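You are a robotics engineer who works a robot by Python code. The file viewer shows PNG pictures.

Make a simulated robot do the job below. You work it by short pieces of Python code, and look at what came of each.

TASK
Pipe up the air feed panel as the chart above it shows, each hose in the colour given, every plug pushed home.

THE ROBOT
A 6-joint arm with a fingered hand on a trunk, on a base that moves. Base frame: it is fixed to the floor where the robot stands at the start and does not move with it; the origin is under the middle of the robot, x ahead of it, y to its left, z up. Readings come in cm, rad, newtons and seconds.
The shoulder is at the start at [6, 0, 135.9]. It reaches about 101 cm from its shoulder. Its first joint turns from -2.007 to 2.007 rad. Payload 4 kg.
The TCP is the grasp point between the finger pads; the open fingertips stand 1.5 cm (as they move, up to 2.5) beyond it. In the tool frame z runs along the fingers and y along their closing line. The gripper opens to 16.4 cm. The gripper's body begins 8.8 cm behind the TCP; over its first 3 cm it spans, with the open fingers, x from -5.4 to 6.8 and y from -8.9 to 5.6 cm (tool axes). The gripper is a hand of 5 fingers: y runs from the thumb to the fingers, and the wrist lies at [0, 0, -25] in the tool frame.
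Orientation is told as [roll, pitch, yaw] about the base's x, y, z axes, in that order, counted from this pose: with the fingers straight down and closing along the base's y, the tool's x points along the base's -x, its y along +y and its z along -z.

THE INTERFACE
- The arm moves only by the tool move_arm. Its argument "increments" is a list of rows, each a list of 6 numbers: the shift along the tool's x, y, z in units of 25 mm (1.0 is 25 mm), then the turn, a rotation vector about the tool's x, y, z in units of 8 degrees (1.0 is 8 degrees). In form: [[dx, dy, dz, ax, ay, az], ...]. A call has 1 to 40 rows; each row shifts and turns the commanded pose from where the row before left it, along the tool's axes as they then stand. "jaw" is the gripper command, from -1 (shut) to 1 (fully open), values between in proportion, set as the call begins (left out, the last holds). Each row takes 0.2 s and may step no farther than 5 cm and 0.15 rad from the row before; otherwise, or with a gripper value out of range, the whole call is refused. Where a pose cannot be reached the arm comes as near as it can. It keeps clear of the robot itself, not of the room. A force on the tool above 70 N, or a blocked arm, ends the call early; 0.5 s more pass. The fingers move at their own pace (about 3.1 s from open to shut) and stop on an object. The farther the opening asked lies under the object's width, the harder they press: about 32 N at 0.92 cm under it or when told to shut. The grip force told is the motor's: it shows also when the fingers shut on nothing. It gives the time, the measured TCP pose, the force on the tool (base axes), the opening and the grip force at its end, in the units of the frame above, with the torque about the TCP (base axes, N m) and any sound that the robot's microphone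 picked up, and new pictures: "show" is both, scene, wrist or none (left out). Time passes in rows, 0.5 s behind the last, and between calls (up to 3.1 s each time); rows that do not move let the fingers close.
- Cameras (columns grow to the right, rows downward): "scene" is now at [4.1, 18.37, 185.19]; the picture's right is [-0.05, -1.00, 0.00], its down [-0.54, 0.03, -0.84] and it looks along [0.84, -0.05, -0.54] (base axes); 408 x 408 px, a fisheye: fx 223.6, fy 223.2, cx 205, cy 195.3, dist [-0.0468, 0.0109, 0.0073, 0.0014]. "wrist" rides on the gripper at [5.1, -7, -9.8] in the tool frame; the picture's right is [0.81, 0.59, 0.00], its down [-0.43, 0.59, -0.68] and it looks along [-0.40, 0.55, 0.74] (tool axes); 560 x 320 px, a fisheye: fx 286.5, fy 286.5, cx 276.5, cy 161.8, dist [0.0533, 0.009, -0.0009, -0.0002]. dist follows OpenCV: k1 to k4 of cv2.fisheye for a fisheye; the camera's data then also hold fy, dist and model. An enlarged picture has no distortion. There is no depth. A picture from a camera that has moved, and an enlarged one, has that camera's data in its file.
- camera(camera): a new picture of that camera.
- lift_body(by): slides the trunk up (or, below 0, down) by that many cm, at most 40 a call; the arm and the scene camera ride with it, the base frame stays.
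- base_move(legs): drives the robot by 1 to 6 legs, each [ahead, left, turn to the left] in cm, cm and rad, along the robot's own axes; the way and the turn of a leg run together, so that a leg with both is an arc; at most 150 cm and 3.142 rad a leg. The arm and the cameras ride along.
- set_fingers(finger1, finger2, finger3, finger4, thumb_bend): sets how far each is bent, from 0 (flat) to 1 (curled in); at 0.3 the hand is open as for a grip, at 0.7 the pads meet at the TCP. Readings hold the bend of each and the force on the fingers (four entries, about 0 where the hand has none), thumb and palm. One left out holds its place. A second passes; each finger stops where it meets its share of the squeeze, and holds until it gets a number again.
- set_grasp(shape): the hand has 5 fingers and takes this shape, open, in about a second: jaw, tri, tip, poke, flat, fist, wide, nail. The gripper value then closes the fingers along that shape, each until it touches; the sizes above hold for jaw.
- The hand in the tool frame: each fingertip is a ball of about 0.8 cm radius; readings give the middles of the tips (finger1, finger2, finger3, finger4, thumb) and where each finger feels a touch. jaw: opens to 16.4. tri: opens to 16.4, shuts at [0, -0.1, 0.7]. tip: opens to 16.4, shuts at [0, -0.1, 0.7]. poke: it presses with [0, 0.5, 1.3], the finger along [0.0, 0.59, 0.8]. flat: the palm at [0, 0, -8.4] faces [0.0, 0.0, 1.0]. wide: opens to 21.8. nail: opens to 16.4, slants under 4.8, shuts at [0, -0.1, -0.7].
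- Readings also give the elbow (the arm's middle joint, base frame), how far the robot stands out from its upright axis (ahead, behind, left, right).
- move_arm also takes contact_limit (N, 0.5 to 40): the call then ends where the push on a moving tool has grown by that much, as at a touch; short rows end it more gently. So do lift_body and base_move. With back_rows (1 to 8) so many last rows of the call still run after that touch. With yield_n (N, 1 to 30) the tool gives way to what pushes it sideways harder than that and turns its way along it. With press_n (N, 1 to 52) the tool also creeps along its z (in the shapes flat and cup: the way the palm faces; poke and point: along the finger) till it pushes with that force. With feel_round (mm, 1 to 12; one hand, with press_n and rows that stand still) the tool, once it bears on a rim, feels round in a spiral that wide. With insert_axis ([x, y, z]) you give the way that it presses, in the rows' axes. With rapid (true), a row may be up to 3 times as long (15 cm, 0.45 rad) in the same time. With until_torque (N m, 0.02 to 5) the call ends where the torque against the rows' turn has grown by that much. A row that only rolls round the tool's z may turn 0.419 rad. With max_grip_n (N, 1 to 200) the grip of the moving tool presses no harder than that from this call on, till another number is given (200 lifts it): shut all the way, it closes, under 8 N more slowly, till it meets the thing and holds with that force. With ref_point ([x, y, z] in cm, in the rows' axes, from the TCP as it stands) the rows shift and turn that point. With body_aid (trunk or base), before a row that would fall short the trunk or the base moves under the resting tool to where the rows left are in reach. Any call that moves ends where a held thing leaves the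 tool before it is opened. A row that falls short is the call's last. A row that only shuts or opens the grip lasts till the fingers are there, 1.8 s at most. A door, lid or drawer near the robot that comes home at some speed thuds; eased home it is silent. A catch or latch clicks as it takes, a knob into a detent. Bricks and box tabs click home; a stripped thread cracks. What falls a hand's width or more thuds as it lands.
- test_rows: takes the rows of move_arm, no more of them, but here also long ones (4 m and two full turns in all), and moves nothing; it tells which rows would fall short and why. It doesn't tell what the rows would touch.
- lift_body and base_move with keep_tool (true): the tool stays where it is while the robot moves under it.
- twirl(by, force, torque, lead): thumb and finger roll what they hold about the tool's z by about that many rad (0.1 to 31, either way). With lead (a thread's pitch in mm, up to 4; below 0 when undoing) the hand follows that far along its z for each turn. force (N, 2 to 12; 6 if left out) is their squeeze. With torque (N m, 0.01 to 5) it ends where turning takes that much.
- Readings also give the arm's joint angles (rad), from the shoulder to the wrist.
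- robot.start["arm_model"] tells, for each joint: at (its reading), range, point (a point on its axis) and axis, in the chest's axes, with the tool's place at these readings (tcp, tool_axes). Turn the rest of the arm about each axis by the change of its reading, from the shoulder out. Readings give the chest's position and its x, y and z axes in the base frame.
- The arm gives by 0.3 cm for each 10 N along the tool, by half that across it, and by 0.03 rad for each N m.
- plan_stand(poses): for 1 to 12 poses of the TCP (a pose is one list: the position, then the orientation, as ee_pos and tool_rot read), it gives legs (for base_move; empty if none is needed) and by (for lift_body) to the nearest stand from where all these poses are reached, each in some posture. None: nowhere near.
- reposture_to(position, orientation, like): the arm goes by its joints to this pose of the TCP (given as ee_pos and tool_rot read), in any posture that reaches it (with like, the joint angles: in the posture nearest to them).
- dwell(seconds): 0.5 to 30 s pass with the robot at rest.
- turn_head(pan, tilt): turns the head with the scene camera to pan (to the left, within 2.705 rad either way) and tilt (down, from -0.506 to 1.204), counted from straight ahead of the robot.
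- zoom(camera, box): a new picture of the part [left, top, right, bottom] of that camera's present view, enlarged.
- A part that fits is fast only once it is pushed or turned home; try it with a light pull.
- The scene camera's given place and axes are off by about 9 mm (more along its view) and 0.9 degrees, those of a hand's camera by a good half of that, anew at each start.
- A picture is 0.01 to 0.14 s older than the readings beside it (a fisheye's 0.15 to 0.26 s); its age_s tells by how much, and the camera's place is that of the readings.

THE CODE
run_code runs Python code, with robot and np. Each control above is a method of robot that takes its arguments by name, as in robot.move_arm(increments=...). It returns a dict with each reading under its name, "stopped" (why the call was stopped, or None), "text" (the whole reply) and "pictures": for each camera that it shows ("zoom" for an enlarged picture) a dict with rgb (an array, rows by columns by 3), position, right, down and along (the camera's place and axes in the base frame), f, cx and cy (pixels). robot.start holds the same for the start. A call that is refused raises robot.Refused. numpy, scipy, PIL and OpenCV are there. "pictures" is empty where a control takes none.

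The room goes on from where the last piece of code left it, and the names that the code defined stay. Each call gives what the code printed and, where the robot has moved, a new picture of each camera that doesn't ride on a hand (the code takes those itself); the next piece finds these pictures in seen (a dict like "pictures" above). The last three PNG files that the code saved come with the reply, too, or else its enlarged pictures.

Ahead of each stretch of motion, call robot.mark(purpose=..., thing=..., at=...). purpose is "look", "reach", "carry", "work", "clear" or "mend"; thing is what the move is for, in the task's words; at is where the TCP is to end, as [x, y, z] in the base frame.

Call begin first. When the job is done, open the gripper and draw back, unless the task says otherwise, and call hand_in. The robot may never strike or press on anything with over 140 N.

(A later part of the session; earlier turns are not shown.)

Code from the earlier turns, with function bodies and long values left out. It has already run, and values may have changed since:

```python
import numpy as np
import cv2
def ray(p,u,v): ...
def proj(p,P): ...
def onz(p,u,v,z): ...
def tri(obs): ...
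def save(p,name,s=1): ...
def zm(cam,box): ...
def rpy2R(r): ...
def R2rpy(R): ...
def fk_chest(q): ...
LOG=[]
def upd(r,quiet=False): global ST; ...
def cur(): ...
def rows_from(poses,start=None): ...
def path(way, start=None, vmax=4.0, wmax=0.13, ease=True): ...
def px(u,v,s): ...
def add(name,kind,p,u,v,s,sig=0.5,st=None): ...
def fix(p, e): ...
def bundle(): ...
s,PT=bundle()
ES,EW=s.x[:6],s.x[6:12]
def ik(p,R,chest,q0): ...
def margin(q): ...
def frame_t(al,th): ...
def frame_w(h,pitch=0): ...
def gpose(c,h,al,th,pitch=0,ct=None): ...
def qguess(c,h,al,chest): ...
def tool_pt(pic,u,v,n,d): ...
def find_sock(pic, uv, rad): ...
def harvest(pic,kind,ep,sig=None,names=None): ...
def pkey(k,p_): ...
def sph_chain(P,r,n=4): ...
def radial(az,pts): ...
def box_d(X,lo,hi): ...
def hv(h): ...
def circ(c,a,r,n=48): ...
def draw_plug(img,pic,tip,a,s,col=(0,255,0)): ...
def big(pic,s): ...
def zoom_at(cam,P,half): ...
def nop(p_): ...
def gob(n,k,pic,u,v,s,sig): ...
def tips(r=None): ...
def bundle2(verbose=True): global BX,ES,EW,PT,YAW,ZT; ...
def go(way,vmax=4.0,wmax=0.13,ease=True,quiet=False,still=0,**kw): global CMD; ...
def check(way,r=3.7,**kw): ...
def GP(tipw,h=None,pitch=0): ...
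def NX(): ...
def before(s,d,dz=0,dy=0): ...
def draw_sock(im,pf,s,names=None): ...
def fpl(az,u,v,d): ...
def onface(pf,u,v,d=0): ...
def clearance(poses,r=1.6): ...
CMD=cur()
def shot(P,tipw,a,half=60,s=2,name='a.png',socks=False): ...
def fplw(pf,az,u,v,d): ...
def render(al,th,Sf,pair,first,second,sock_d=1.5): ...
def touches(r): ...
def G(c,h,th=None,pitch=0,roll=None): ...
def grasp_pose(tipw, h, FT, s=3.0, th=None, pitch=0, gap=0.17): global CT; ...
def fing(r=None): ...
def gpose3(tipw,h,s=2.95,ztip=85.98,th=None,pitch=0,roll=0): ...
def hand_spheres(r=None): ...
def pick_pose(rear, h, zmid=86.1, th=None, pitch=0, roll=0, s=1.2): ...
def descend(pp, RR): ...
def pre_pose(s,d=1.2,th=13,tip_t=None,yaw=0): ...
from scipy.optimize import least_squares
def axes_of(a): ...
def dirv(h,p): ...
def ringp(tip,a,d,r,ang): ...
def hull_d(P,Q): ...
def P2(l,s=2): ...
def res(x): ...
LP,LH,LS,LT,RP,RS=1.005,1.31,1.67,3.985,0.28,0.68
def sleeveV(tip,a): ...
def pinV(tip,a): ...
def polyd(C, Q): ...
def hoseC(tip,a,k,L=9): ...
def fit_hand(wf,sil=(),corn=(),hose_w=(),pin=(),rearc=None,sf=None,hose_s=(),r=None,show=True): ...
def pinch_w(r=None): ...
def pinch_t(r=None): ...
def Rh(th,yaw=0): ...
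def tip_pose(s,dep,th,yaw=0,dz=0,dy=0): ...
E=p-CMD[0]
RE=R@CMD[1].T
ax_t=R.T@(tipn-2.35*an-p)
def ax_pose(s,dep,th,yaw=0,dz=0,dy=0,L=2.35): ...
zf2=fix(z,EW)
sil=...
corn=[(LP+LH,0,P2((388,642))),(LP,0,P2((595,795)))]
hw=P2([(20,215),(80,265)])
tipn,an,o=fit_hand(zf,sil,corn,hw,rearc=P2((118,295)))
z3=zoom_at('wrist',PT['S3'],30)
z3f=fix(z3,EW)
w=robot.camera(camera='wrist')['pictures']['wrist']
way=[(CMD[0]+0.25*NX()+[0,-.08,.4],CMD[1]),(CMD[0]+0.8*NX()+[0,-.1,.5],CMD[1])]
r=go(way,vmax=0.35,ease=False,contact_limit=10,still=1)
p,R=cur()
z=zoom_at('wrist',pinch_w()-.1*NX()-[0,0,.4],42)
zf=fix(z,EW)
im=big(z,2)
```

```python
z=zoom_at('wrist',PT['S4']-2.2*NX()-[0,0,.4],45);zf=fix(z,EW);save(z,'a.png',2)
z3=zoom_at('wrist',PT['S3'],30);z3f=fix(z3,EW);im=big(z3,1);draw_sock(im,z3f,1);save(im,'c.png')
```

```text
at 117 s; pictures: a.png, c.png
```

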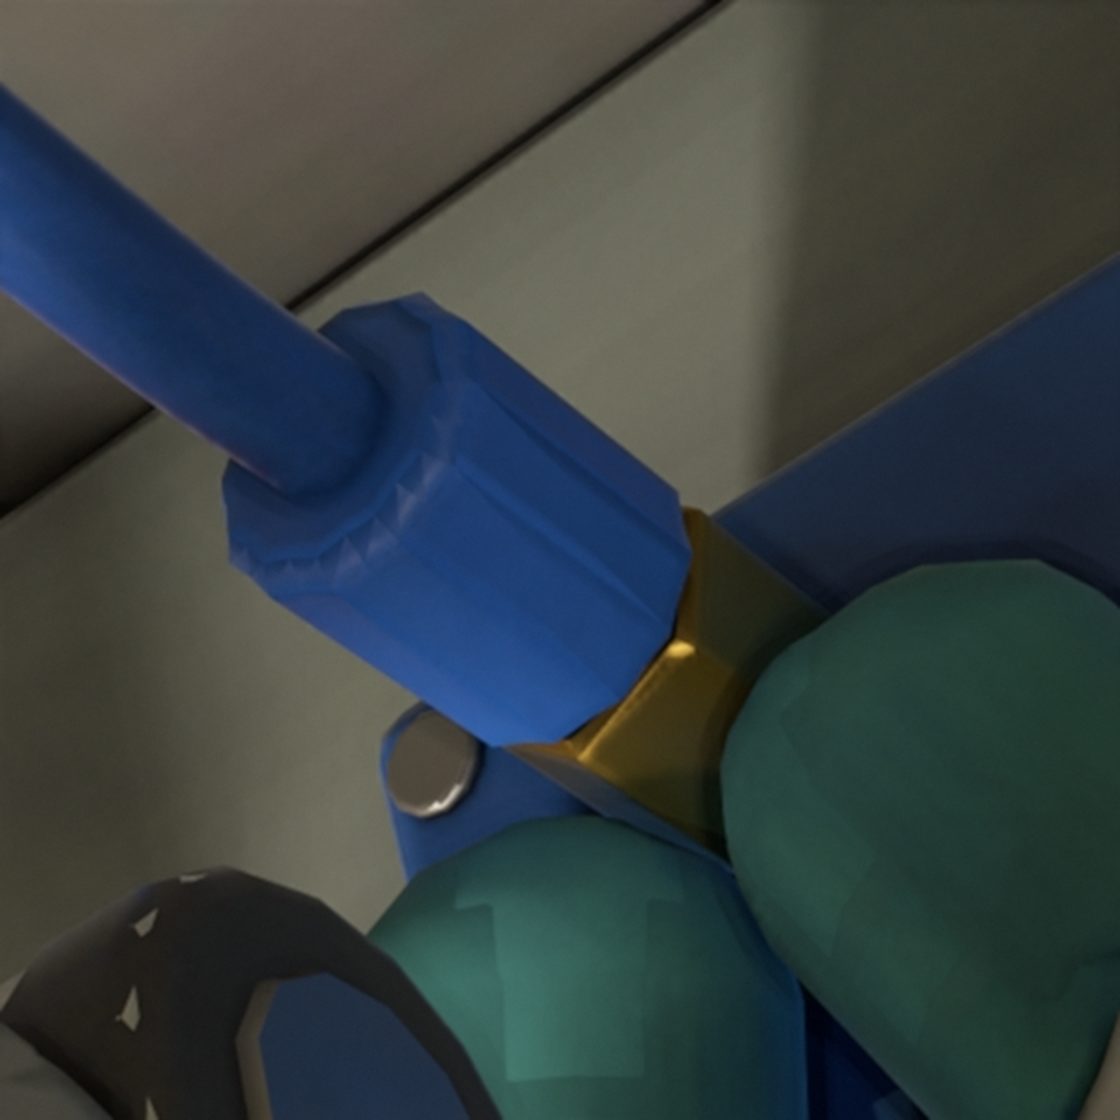

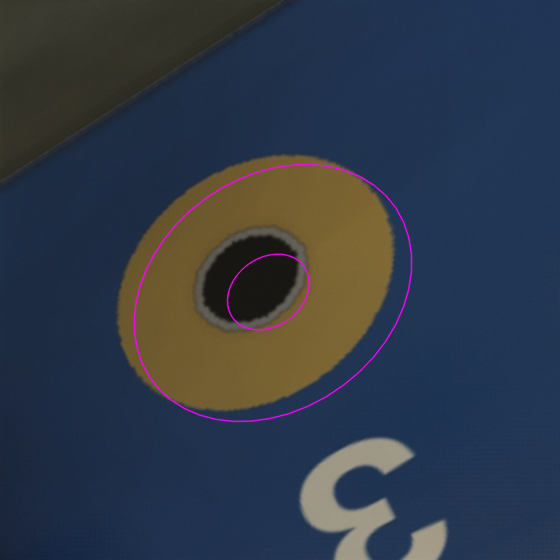

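```python
def onface(pf,uv):
    d=ray(pf,*uv);t=((PT['S4']-pf['position'])@NX())/(d@NX());return pf['position']+t*d
def fit_sock(wf,S,sil=(),corn=(),hose_w=(),rearc=None,show=True):
    pxcm=wf['f']/14
    def un(x): a=dirv(x[3],x[4]);return S+[0,x[1],x[2]]+x[0]*a,a
    def res(x):
        tip,a=un(x);out=[]
        if len(sil): out.append(hull_d(proj(wf,sleeveV(tip,a)),sil)/pxcm/.02)
        for (d,k,uv) in corn: out.append((proj(wf,ringp(tip,a,d,RS,x[5]+k*np.pi/3))[0]-uv)/pxcm/.02)
        if rearc is not None: out.append((proj(wf,tip-LT*a)-rearc)/pxcm/.04)
        if len(hose_w): out.append(polyd(proj(wf,hoseC(tip,a,np.r_[x[6:8],0,0])),hose_w)/pxcm/.02)
        out.append(x[1:3]/.07);out.append(x[6:8]/.1)
        return np.concatenate([np.ravel(o) for o in out])
    best=None
    for ro in(np.arange(6)*np.pi/3 if len(corn) else [0]):
        o=least_squares(res,[.5,0,0,0,5,ro,0,0])
        if best is None or o.cost<best.cost: best=o
    x=best.x;J=best.jac;cov=np.linalg.inv(J.T@J+1e-6*np.eye(len(x)))
    if show: print('depth %.2f dy %.2f dz %.2f head %.1f pitch %.1f'%tuple(x[:5]),'sd',np.sqrt(np.diag(cov))[:5],'rms %.2f'%np.sqrt(np.mean(best.fun**2)))
    return (*un(x),best)
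dS=onface(z3f,(253,279))-PT['S3'];print(dS)
sil=P2([(318,328),(352,308),(420,293),(470,326),(580,412),(676,490),(228,462),(223,500),(232,562),(270,597),(380,672),(490,745)])
hw=P2([(20,198),(120,273),(220,348)])
for sg in(1,-1):
  corn=[(LP+LH,0,P2((580,757))),(LP+LH,sg,P2((680,648))),(LP+LH,2*sg,P2((700,510))),(LP+LH,-sg,P2((503,746)))]
  t_,a_,o=fit_sock(zf,PT['S4']+dS,sil,corn,hw,P2((318,422)))
  print(np.round(o.fun,1))
  if np.mean(o.fun**2)<3: tipn,an=t_,a_
im=big(z,2);draw_plug(im,zf,tipn,an,2);draw_sock(im,zf,2);save(im,'a.png')
```

```text
[-0.001 -0.047 -0.148]
depth 0.52 dy 0.24 dz 0.42 head 34.5 pitch 46.3 sd [0.052 0.039 0.058 1.916 1.189] rms 4.06
[ 5.2  3.9  4.6  4.9  3.8  2.4  4.9  3.6  4.   4.8  3.9  2.7 -5.5 -7.1 -8.9 -6.6 -3.1  2.2  1.9 -1.2 -0.3  0.1 -0.2  0.4  0.7  3.5  5.9  0.2 -0.2]
depth 0.53 dy 0.04 dz 0.10 head 4.0 pitch 13.4 sd [0.046 0.035 0.05  0.997 1.513] rms 0.86
[ 0.4  0.3  0.8  0.8  1.   0.7  0.3 -0.1  0.3  0.9  0.8  0.4  0.1 -0.6  1.6 -1.3  0.2  1.5 -1.9 -1.7 -0.1  0.1 -0.2  0.3  0.4  0.6  1.5  0.1 -0.1]
at 117 s; pictures: a.png
```

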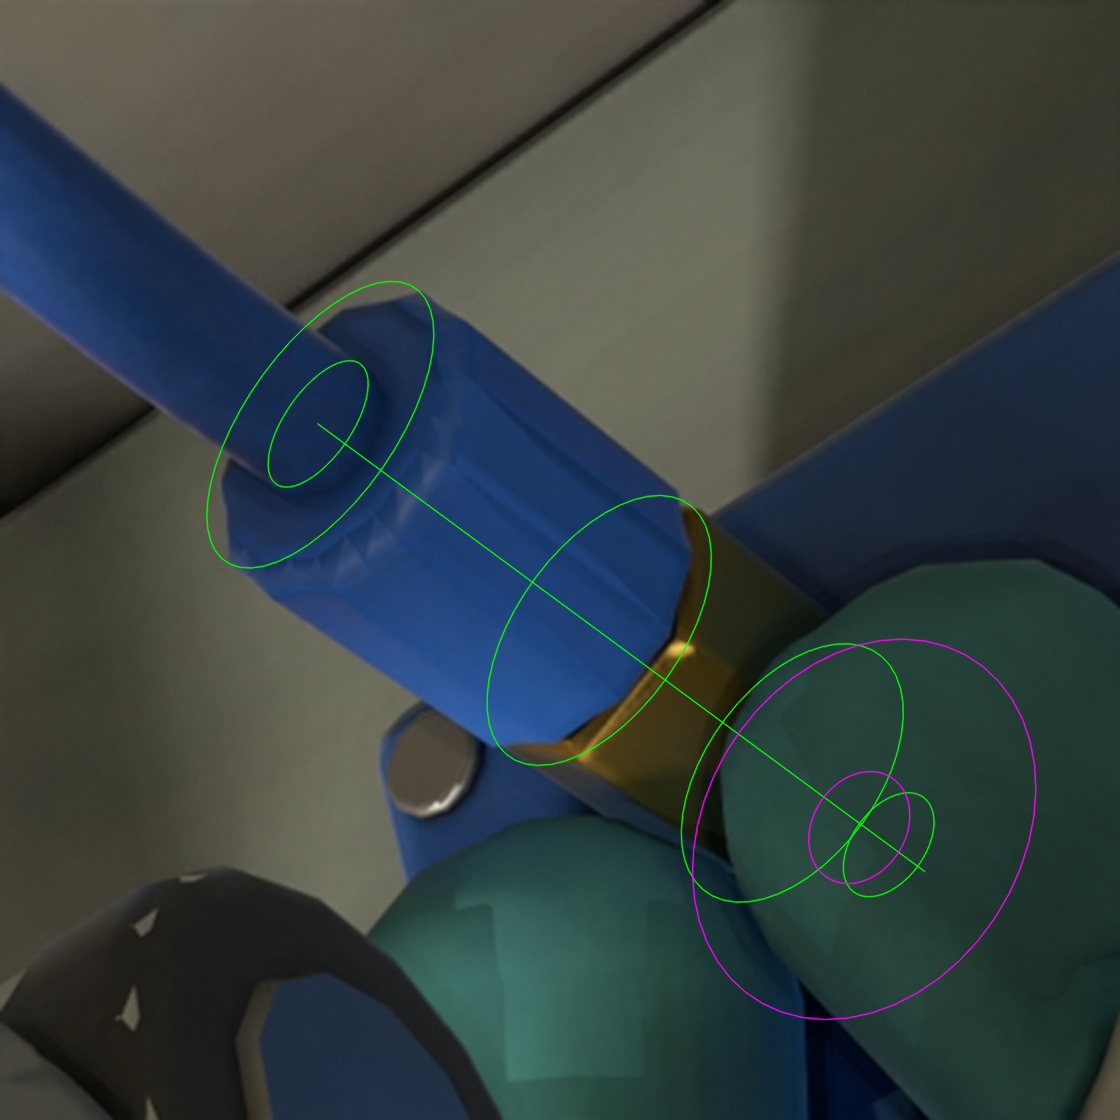

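```python
for r_ in LOG:
    for i in(1,2):
        if r_['finger forces'][i]<.5 and .57<r_['bend'][i]<.73 and r_['clock']>60: print(r_['clock'],i,r_['bend'][i],r_['fingertips'][i],end=' | ')
tail=tipn-dS-LT*an;print('\ntail',tail)
E0=np.array([-.05,.05,-.15])
FK=np.array([0,1.1,.75])
def fk_pose(c,th=24,yaw=0): R=Rh(th,yaw);return np.array(c)-R@FK-E0,R
cf=tail-0.95*an+[0,0,-.8]
up=fk_pose(cf+[0,0,2.9],24,2)
way=[(CMD[0]+[-.45,0,.5],CMD[1]),up]
robot.mark(purpose='mend',thing='blue hose plug wedged in SUPPLY BLOCK 4',at=[float(x) for x in up[0]])
r=go(way,vmax=1.2,ease=True);
r=upd(robot.set_fingers(finger2=.60,finger3=.60));fing()
z=zoom_at('wrist',PT['S4']-2.2*NX()-[0,0,.4],55);zf=fix(z,EW);im=big(z,2);draw_sock(im,zf,2);draw_plug(im,zf,tipn-dS,an,2);save(im,'a.png')
w=robot.camera(camera='wrist')['pictures']['wrist'];save(w,'b.png',2)
```

```text
60.3 1 0.6 [1.73, 2.26, 0.69] | 61.6 1 0.6 [1.73, 2.26, 0.69] | 62.9 1 0.6 [1.73, 2.26, 0.69] | 62.9 2 0.6 [-1.71, 2.37, 0.69] | 64.2 1 0.62 [1.48, 2.02, 0.72] | 64.2 2 0.62 [-1.45, 2.0, 0.74] | 65.5 1 0.62 [1.48, 2.02, 0.72] | 65.5 2 0.62 [-1.45, 2.0, 0.74] | 66.4 1 0.62 [1.48, 2.02, 0.72] | 66.4 2 0.62 [-1.45, 2.0, 0.74] | 67.2 1 0.62 [1.48, 2.02, 0.72] | 67.2 2 0.62 [-1.45, 2.0, 0.74] | 69.8 1 0.68 [0.86, 0.76, 0.7] | 69.8 2 0.71 [-0.3, 0.4, 0.58] | 71.1 1 0.67 [0.96, 1.14, 0.55] | 71.1 2 0.67 [-0.81, 1.03, 0.68] | 72.2 1 0.67 [0.96, 1.14, 0.55] | 72.2 2 0.67 [-0.81, 1.03, 0.68] | 74.8 1 0.67 [0.96, 1.14, 0.55] | 76.1 1 0.67 [0.98, 1.05, 0.7] | 79.7 1 0.67 [0.96, 1.09, 0.61] | 79.7 2 0.67 [-0.93, 1.05, 0.59] | 81.0 2 0.6 [-1.58, 2.33, 0.6] | 82.1 2 0.6 [-1.58, 2.33, 0.6] | 83.4 2 0.63 [-1.25, 1.8, 0.52] | 84.6 2 0.63 [-1.25, 1.8, 0.52] | 89.9 2 0.69 [-0.51, 0.58, 0.9] | 91.8 2 0.69 [-0.53, 0.54, 0.8] | 93.1 1 0.62 [1.64,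 2.26, 0.5] | 93.1 2 0.58 [-1.92, 2.59, 0.79] | 103.8 1 0.66 [0.6, 1.18, 0.91] | 103.8 2 0.66 [-0.64, 0.67, 1.12] | 
tail [82.808  6.154 93.034]
t 117.7 stop: stopped in row 4: the held thing left the tool; the commanded pose is now the measured one pos [83.06, 6.34, 95.64] rot [0.426, -0.005, -1.598] F [-0.2, -0.2, -0.4] T [-0.03, -0.02, 0.02] w 11.73 gf 0.0 q [-0.12, 0.653, 0.0, 1.841, -0.283, 0.232, 0.412]
   err [0. 0. 0.] ff [0.0, 0.0] []
t 119.0 stop: None pos [82.57, 6.25, 95.58] rot [0.424, -0.006, -1.598] F [-11.2, -0.6, 0.4] T [-0.03, -0.16, 0.02] w 11.73 gf 5.2 q [-0.12, 0.653, 0.0, 1.848, -0.29, 0.23, 0.419]
  f 1 N 0.0 bend 0.0 u,z,v [-3.58 -1.12 11.22] Z 95.06 
  f 2 N 4.9 bend 0.62 u,z,v [2.09 0.67 1.61] Z 95.82 touch [ 4.18 -0.51  2.63] Z 97.75
  f 3 N 4.9 bend 0.62 u,z,v [ 1.96  0.45 -1.49] Z 95.99 touch [ 4.23 -0.54 -2.38] Z 97.83
  f 4 N 0.1 bend 0.02 u,z,v [ -3.66  -1.1  -11.15] Z 95.14
at 119 s; pictures: scene, a.png, b.png
```

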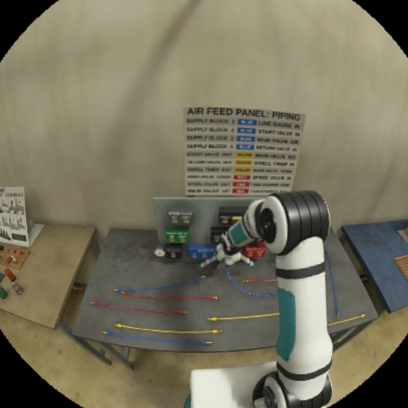

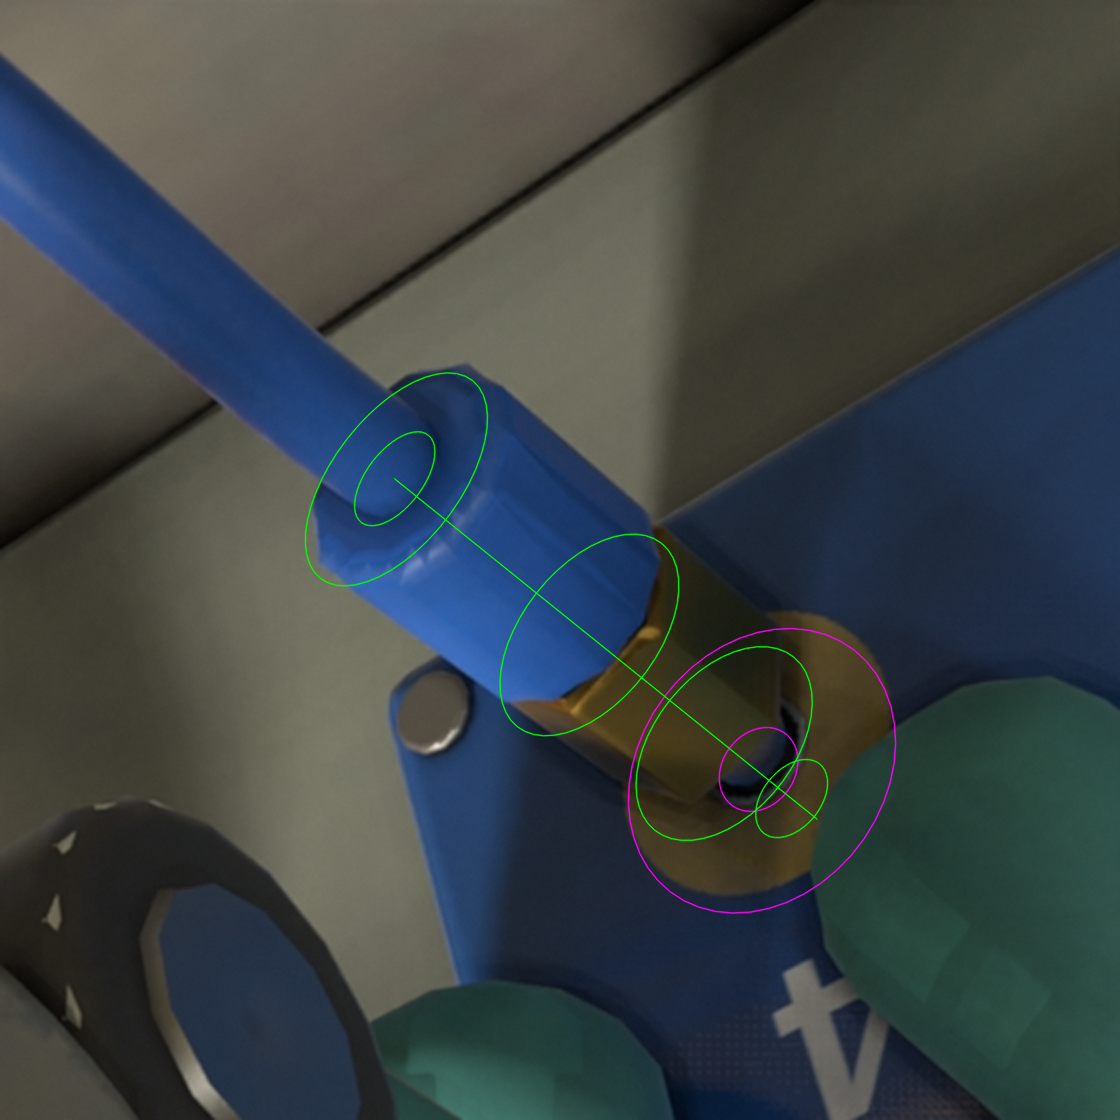

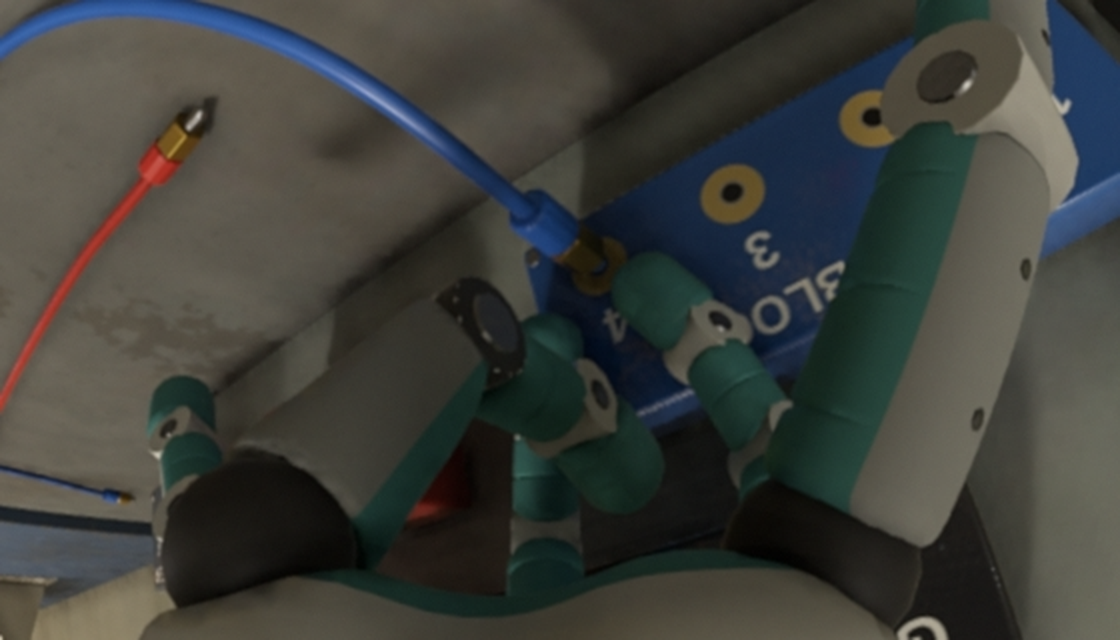

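```python
tail=tail+[0,.06,-.05]
cf=tail-1.35*an+[0,-.05,-.75]
fin=fk_pose(cf,24,3)
way=[(CMD[0]+[-1.8,-.05,-.3],CMD[1]),(fin[0]+[0,0,1.5],fin[1]),fin]
robot.mark(purpose='mend',thing='blue hose plug wedged in SUPPLY BLOCK 4',at=[float(x) for x in fin[0]])
r=go(way,vmax=1.5,ease=True)
assert not r['stopped']
r=upd(robot.set_fingers(finger2=.665,finger3=.665));fing()
z=zoom_at('wrist',PT['S4']-3.2*NX()-[0,0,.4],55);zf=fix(z,EW);im=big(z,2);draw_sock(im,zf,2);draw_plug(im,zf,tipn-dS,an,2);save(im,'a.png')
print(pinch_w(),cf)
```

```text
t 120.2 stop: stopped in row 4: the held thing left the tool; the commanded pose is now the measured one pos [80.99, 6.21, 94.92] rot [0.421, -0.005, -1.586] F [0.1, -0.1, 0.0] T [0.0, 0.0, 0.02] w 11.73 gf 0.0 q [-0.12, 0.634, 0.0, 1.906, -0.319, 0.194, 0.438]
   err [0. 0. 0.] ff [0.1, 0.0] []
Traceback (most recent call last):
  File "code79", line 7, in <module>
    assert not r['stopped']
           ^^^^^^^^^^^^^^^^
AssertionError
at 120 s; pictures: scene
```

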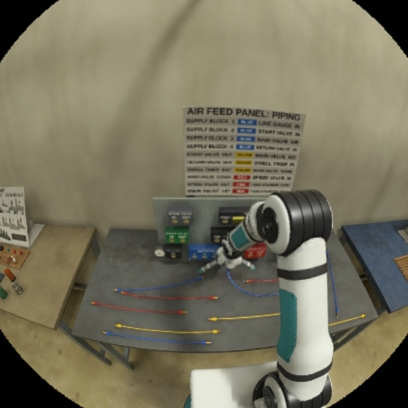

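```python
way=[(fin[0]+[0,0,1.2],fin[1]),fin]
r=go(way,vmax=1.5,ease=True)
assert not r['stopped']
r=upd(robot.set_fingers(finger2=.665,finger3=.665));fing()
z=zoom_at('wrist',PT['S4']-3.2*NX()-[0,0,.4],55);zf=fix(z,EW);im=big(z,2);draw_sock(im,zf,2);draw_plug(im,zf,tipn-dS,an,2);save(im,'a.png')
print(pinch_w(),cf)
```

```text
t 121.2 stop: None pos [80.38, 5.93, 92.33] rot [0.422, 0.003, -1.544] F [-0.1, 0.5, -0.4] T [0.0, -0.02, 0.02] w 11.73 gf 0.1 q [-0.106, 0.679, 0.0, 1.92, -0.258, 0.126, 0.335]
   err [ 0.141 -0.057  0.022] ff [0.0, 0.0] []
t 122.4 stop: None pos [80.36, 5.92, 92.32] rot [0.419, 0.003, -1.544] F [0.3, 0.1, 0.6] T [0.02, -0.02, -0.06] w 11.73 gf 0.1 q [-0.106, 0.679, 0.0, 1.92, -0.258, 0.127, 0.335]
  f 1 N 0.1 bend 0.0 u,z,v [-3.58 -1.12 11.22] Z 91.92 
  f 2 N 0.0 bend 0.68 u,z,v [1.11 0.66 0.88] Z 92.17 
  f 3 N 0.0 bend 0.66 u,z,v [ 1.27  0.75 -0.9 ] Z 92.15 
  f 4 N 0.1 bend 0.02 u,z,v [ -3.66  -1.1  -11.15] Z 91.80 
[81.734  5.947 92.16 ] [81.498  6.073 91.92 ]
at 122 s; pictures: scene, a.png
```

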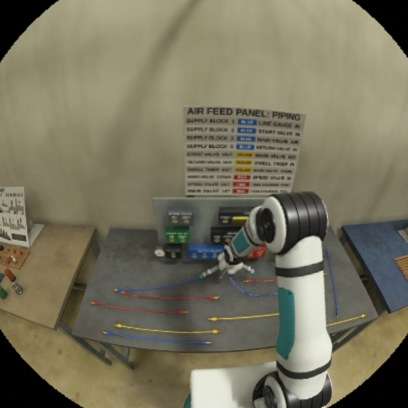

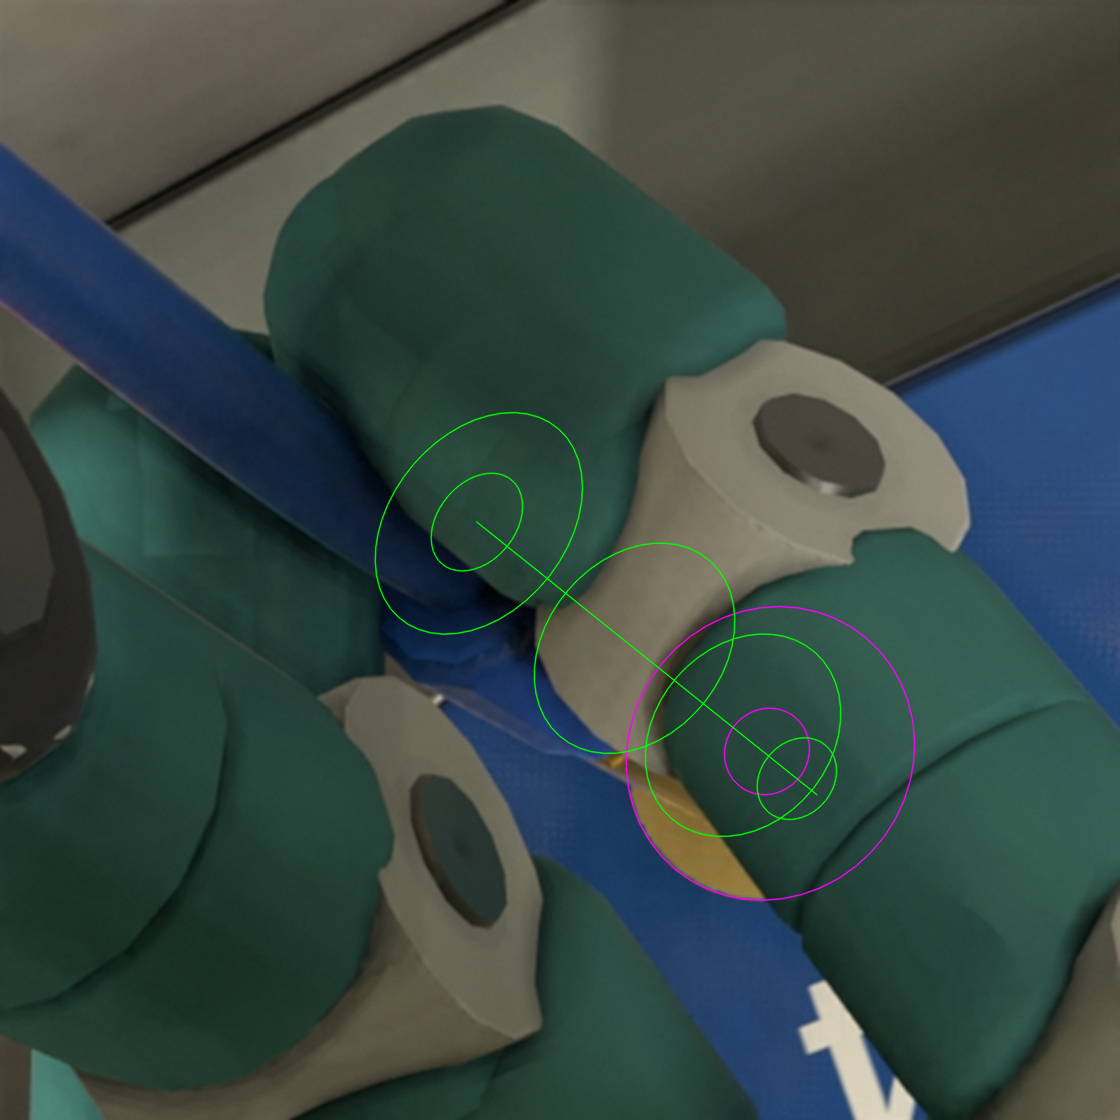

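```python
way=[(CMD[0]+[.15,.42,.58],CMD[1]),(CMD[0]+[1.5,.42,.6],CMD[1])]
robot.mark(purpose='work',thing='blue hose plug home into SUPPLY BLOCK 4',at=[float(x) for x in way[-1][0]])
r=go(way,vmax=.35,ease=False,contact_limit=10,still=1);fing()
z=zoom_at('wrist',PT['S4']-2.6*NX()-[0,0,.0],50);zf=fix(z,EW);im=big(z,2);draw_sock(im,zf,2);draw_plug(im,zf,PT['S4']+NX(),NX(),2);save(im,'a.png')
print(pinch_w()-PT['S4']);print(r['text'][:900])
```

```text
t 124.2 stop: None pos [81.65, 6.35, 92.83] rot [0.421, 0.002, -1.545] F [-1.0, -0.7, 0.8] T [-0.01, 0.0, -0.01] w 11.73 gf 2.3 q [-0.113, 0.691, 0.0, 1.871, -0.222, 0.162, 0.304]
   err [-0.089 -0.057 -0.078] ff [1.8, 2.8] []
  f 1 N 0.1 bend 0.0 u,z,v [-3.58 -1.12 11.22] Z 92.41 
  f 2 N 1.8 bend 0.63 u,z,v [1.91 0.96 1.02] Z 92.74 touch [2.08 0.42 0.6 ] Z 93.30
  f 3 N 2.8 bend 0.67 u,z,v [ 1.35  0.54 -0.9 ] Z 92.89 touch [ 1.72  0.13 -0.42] Z 93.41
  f 4 N 0.0 bend 0.02 u,z,v [ -3.66  -1.1  -11.15] Z 92.32 
[-2.723  0.11  -0.922]
clock: 124.2
ee_pos: [81.65, 6.35, 92.83]
tool_rot: [0.421, 0.002, -1.545]
wrist_force: [-1.0, -0.7, 0.8]
torque: [-0.01, 0.0, -0.01]
grip_width: 11.73
gripper_force: 2.3
shape: fingers
bend: [0.0, 0.63, 0.67, 0.02, 1.0]
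finger forces: [0.1, 1.8, 2.8, 0.0, 0.1, 0.0]
fingertips: [[11.22, -3.58, -1.12], [1.02, 1.91, 0.96], [-0.9, 1.35, 0.54], [-11.15, -3.66, -1.1], [0.05, 2.9, -4.05]]
touch: [-, [0.6, 2.08, 0.42], [-0.42, 1.72, 0.13], -, -]
joint angles: [-0.113, 0.691, 0.0, 1.871, -0.222, 0.162, 0.304]
elbow: [46.24, 3.03, 147.42]
joints allow a turn about the tool's z of: [2.793, -3.316]
trunk travel left (down, up): [-75.7, 23.3]
robot x, y, heading: [14.47, 0.01, 0.008]
stands out: [70.8, 33.2, 30.8, 30.8]
chest position: [15.01, 0.1, 122.93]
chest axes: [[1.0, 0.0045, -0.0016], [-0.0045, 1.0, -0.0011], [0.0016, 0.0011, 1.0]]
head pan, tilt: [-0.052, 0.572]
at 124 s; pictures: scene, a.png
```

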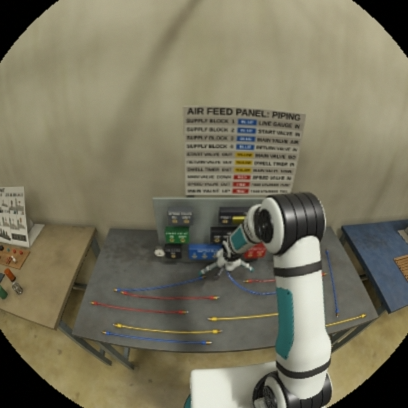

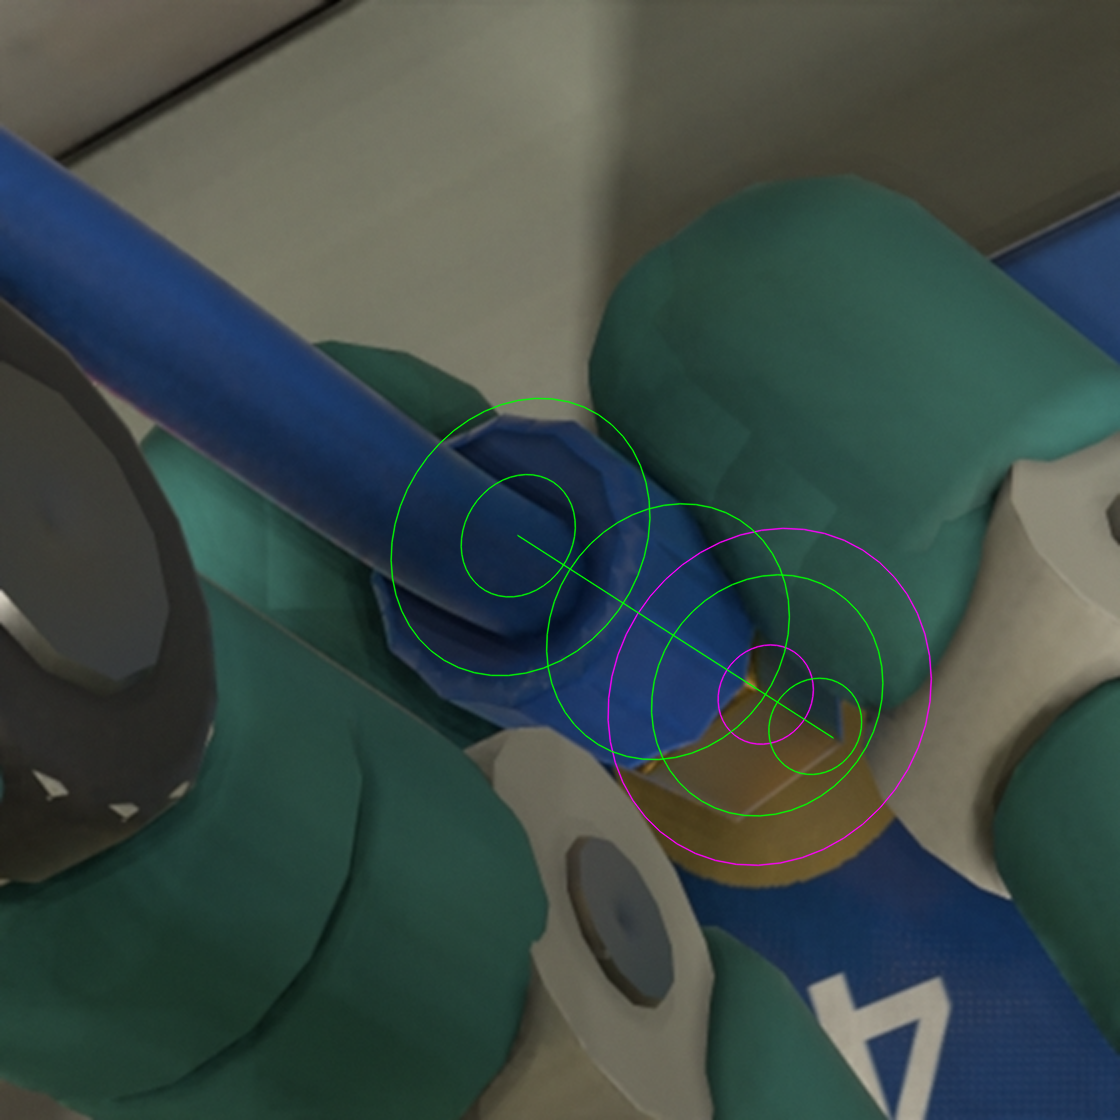

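```python
z3=zoom_at('wrist',PT['S3'],30);z3f=fix(z3,EW);im=big(z3,1);draw_sock(im,z3f,1);save(im,'c.png')
def ring_c(pf,S,show=False):
    # centre of a free socket's dark hole, on the face plane
    g=cv2.GaussianBlur(pf['rgb'],(0,0),1).astype(float);c=proj(pf,S);rad=np.linalg.norm(proj(pf,S+[0,.95,0])-c)
    yy,xx=np.mgrid[:g.shape[0],:g.shape[1]];near=np.hypot(xx-c[0],yy-c[1])<rad*.8
    br=g[...,0];ringv=np.percentile(br[near],75);m=((br<.5*ringv)&near).astype(np.uint8)
    n,lab,st,cen=cv2.connectedComponentsWithStats(m);j=1+np.argmax(st[1:,4]);return onface(pf,cen[j]),st[j,4]/(np.pi*rad**2)
c3,ar=ring_c(z3f,PT['S3']);dS=c3-PT['S3'];print(dS,ar)
sil=P2([(447,440),(497,415),(570,422),(610,450),(385,570),(372,582),(387,648),(440,697),(510,728)])
corn=[(LP+LH,0,P2((650,768))),(LP+LH,-1,P2((752,683))),(LP,0,P2((737,822))),(LP,-1,P2((841,738)))]
hw=P2([(20,228),(200,352),(380,482)])
t_,a_,o=fit_sock(zf,PT['S4']+dS,sil,corn,hw,P2((500,563)));print(np.round(o.fun,1))
z=zoom_at('wrist',PT['S4']-.5*NX()-[0,0,.0],20);save(z,'a.png',1.5)
```

```text
[-0.001 -0.044  0.129] 0.09701412626162927
depth 0.43 dy -0.01 dz -0.02 head -3.9 pitch -3.6 sd [0.119 0.035 0.033 0.615 0.721] rms 0.71
[ 0.3  0.9  0.3 -0.4 -2.4  0.2  1.   0.6 -0.3 -0.4  0.9  0.7  0.2  0.5 -0.6 -0.4 -0.1 -0.1 -1.  -0.3  0.7 -0.7 -0.2 -0.2  0.  -0.2]
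at 124 s; pictures: c.png, a.png
```

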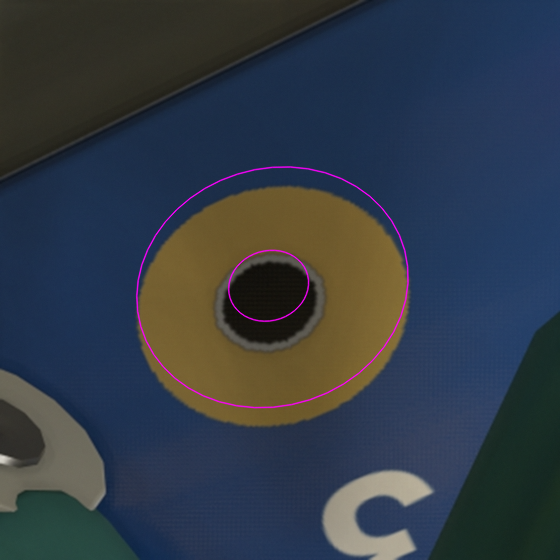

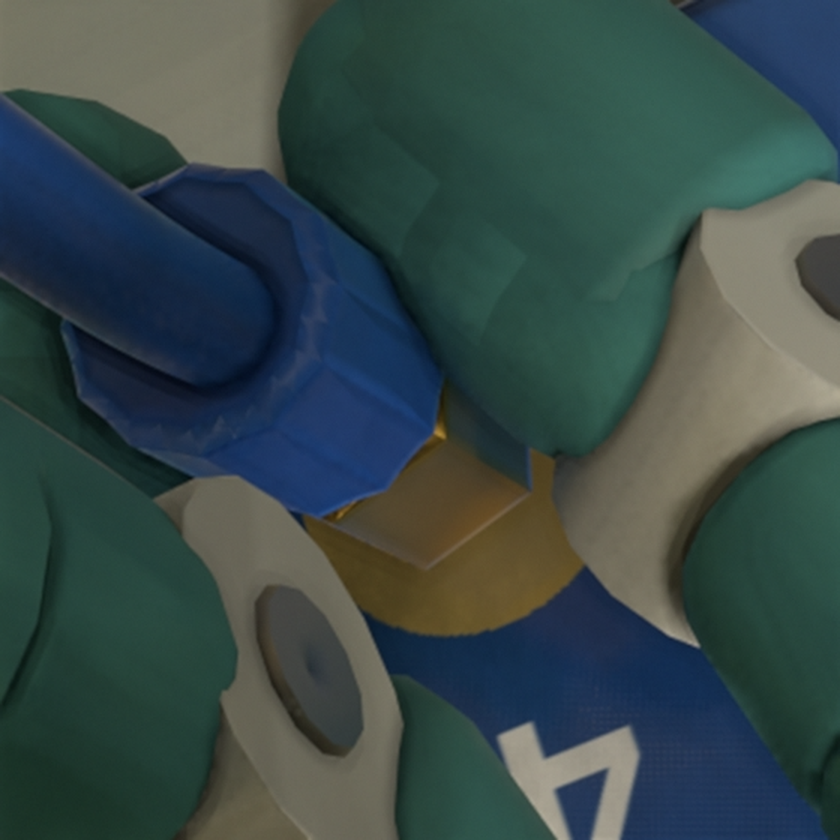

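```python
zq=fix(z,EW)
ringpts=[onface(zq,q)-PT['S4'] for q in P2([(308,530),(350,597),(400,627),(450,635),(500,627),(545,605),(580,570)],1.5)]
print([round(float(np.hypot(*(q-dS)[1:])),3) for q in ringpts])
for s_ in(0,.1,.2,.3,.4,.5,.6):
    o=[]
    for q in P2([(428,568),(530,490)],1.5):
        d=ray(zq,*q);t=((PT['S4']-s_*NX()-zq['position'])@NX())/(d@NX());X=zq['position']+t*d-(PT['S4']+dS-s_*NX());o.append(X[1:])
    print(s_,np.round(o,2).tolist(),np.round(np.linalg.norm(o,axis=1),3),round(np.linalg.norm(o[0]-o[1]),3))
print(zq['position']-PT['S4'])
```

```text
[0.915, 0.914, 0.923, 0.933, 0.947, 0.961, 0.957]
0 [[-0.32, 0.48], [0.36, 0.3]] [0.574 0.473] 0.703
0.1 [[-0.29, 0.52], [0.39, 0.34]] [0.59 0.52] 0.698
0.2 [[-0.25, 0.55], [0.42, 0.38]] [0.609 0.567] 0.694
0.3 [[-0.22, 0.59], [0.45, 0.42]] [0.631 0.614] 0.689
0.4 [[-0.19, 0.63], [0.47, 0.46]] [0.657 0.661] 0.685
0.5 [[-0.16, 0.67], [0.5, 0.5]] [0.685 0.708] 0.68
0.6 [[-0.12, 0.71], [0.53, 0.54]] [0.716 0.756] 0.676
[-15.265   5.013   6.443]
at 124 s; pictures: none, as the robot has not moved
```

```python
robot.mark(purpose='mend',thing='blue hose plug half in SUPPLY BLOCK 4',at=[float(x) for x in cur()[0]+[-1.2,-.3,0]])
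r=upd(robot.set_fingers(finger2=.605,finger3=.605));fing()
z=zoom_at('wrist',PT['S4']-2.6*NX()-[0,0,.4],50);zf=fix(z,EW);im=big(z,2);draw_sock(im,zf,2);draw_plug(im,zf,PT['S4']+.55*an,an,2);save(im,'a.png')
z3=zoom_at('wrist',PT['S3'],30);z3f=fix(z3,EW);c3,ar=ring_c(z3f,PT['S3']);dS=c3-PT['S3'];print(dS,ar)
```

```text
t 125.4 stop: None pos [81.79, 6.55, 93.06] rot [0.421, 0.002, -1.545] F [-0.7, -0.4, 0.0] T [0.03, 0.03, 0.01] w 11.73 gf 0.0 q [-0.113, 0.691, 0.0, 1.871, -0.222, 0.162, 0.304]
  f 1 N 0.0 bend 0.0 u,z,v [-3.58 -1.12 11.22] Z 92.64 
  f 2 N 0.1 bend 0.6 u,z,v [2.24 0.68 1.56] Z 93.36 
  f 3 N 0.1 bend 0.6 u,z,v [ 2.44  0.59 -1.71] Z 93.52 
  f 4 N 0.0 bend 0.02 u,z,v [ -3.66  -1.1  -11.15] Z 92.55 
[-0.001 -0.047  0.06 ] 0.09576153335346795
at 125 s; pictures: scene, a.png
```

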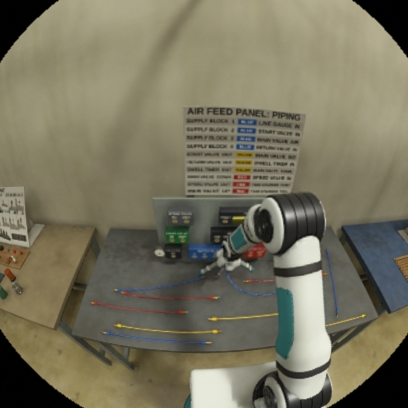

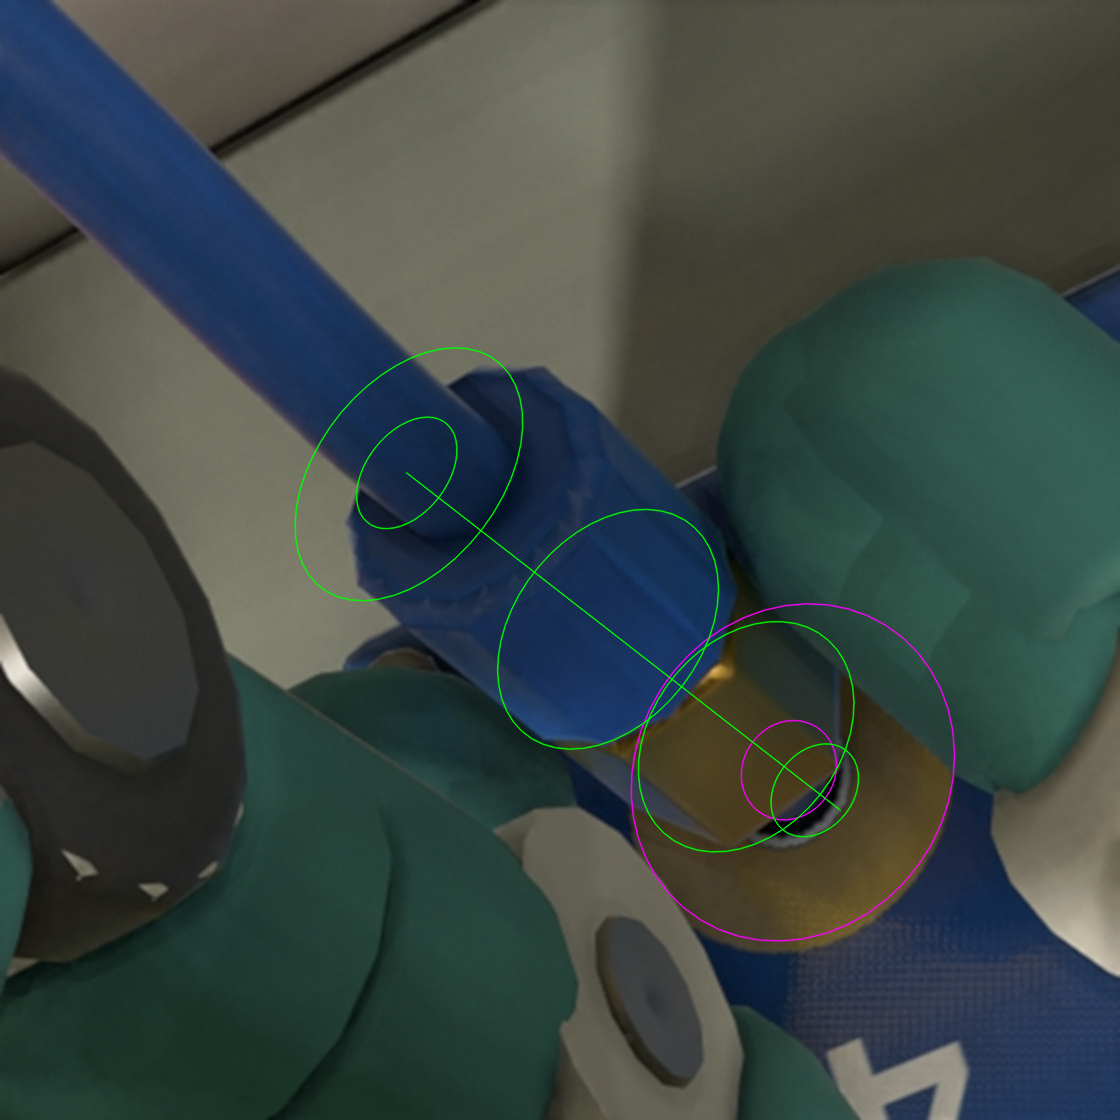

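```python
sil=P2([(448,384),(480,371),(542,368),(597,408),(660,466),(715,520),(357,497),(348,523),(358,584),(403,624),(470,678),(545,737)])
corn=[(LP+LH,0,P2((618,752))),(LP+LH,-1,P2((724,673))),(LP,0,P2((726,843))),(LP,-1,P2((839,765))),(LP,-2,P2((838,668)))]
hw=P2([(30,80),(180,215),(330,355)])
t_,a_,o=fit_sock(zf,PT['S4']+dS,sil,corn,hw,P2((447,475)));print(np.round(o.fun,1))
tail=t_-LT*a_;print(tail,tail-dS,pinch_w(),CMD[0])
```

```text
depth 0.45 dy -0.01 dz -0.09 head -2.7 pitch 7.7 sd [0.083 0.025 0.04  0.497 0.78 ] rms 0.98
[-1.1 -1.  -0.4 -0.   0.9  1.3 -0.8  0.3  1.1  0.3  0.2  0.4 -0.1  0.4  1.2  0.4  0.7  1.2 -0.8  2.2  0.3 -2.6  1.9  0.8 -0.4  0.6  0.6 -0.1 -1.3
  0.  -0.1]
[82.666  6.456 93.232] [82.667  6.503 93.172] [84.186  6.536 93.437] [81.739  6.407 92.908]
at 125 s; pictures: none, as the robot has not moved
```

```python
tail=tail-dS*.5
FK=np.array([0,1.2,.75]);E0=np.array([0,.03,0.03])
cf=tail-0.85*a_+[0,-.02,-.0]
fin=fk_pose(cf,24,3);print(fin[0]-CMD[0])
robot.mark(purpose='mend',thing='blue hose plug half in SUPPLY BLOCK 4',at=[float(x) for x in fin[0]])
r=go([fin],vmax=1.0,ease=False)
assert not r['stopped']
r=upd(robot.set_fingers(finger2=.68,finger3=.68));fing()
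z=zoom_at('wrist',PT['S4']-3.2*NX()-[0,0,.4],50);zf=fix(z,EW);im=big(z,2);draw_sock(im,zf,2);draw_plug(im,zf,t_,a_,2);save(im,'a.png')
print(pinch_w(),cf)
```

```text
[-1.314  0.024  0.347]
t 126.1 stop: None pos [80.53, 6.42, 93.15] rot [0.422, 0.002, -1.544] F [-0.2, 0.5, 0.3] T [0.0, -0.03, -0.03] w 11.73 gf 0.1 q [-0.115, 0.661, 0.0, 1.918, -0.253, 0.143, 0.337]
   err [ 0.106 -0.011 -0.105] ff [0.1, 0.1] []
t 127.4 stop: None pos [80.47, 6.49, 93.15] rot [0.421, 0.002, -1.545] F [0.1, -0.5, 0.1] T [-0.02, -0.02, -0.01] w 11.73 gf 1.7 q [-0.115, 0.663, 0.0, 1.918, -0.253, 0.145, 0.337]
  f 1 N 0.1 bend 0.0 u,z,v [-3.58 -1.12 11.22] Z 92.73 
  f 2 N 2.0 bend 0.68 u,z,v [0.73 0.69 0.94] Z 92.82 touch [1.41 0.92 0.67] Z 92.89
  f 3 N 1.5 bend 0.69 u,z,v [ 0.75  0.68 -0.66] Z 92.83 touch [ 1.42  0.87 -0.54] Z 92.94
  f 4 N 0.0 bend 0.02 u,z,v [ -3.66  -1.1  -11.15] Z 92.64 
[81.421  6.655 92.828] [81.825  6.499 93.088]
at 127 s; pictures: scene, a.png
```

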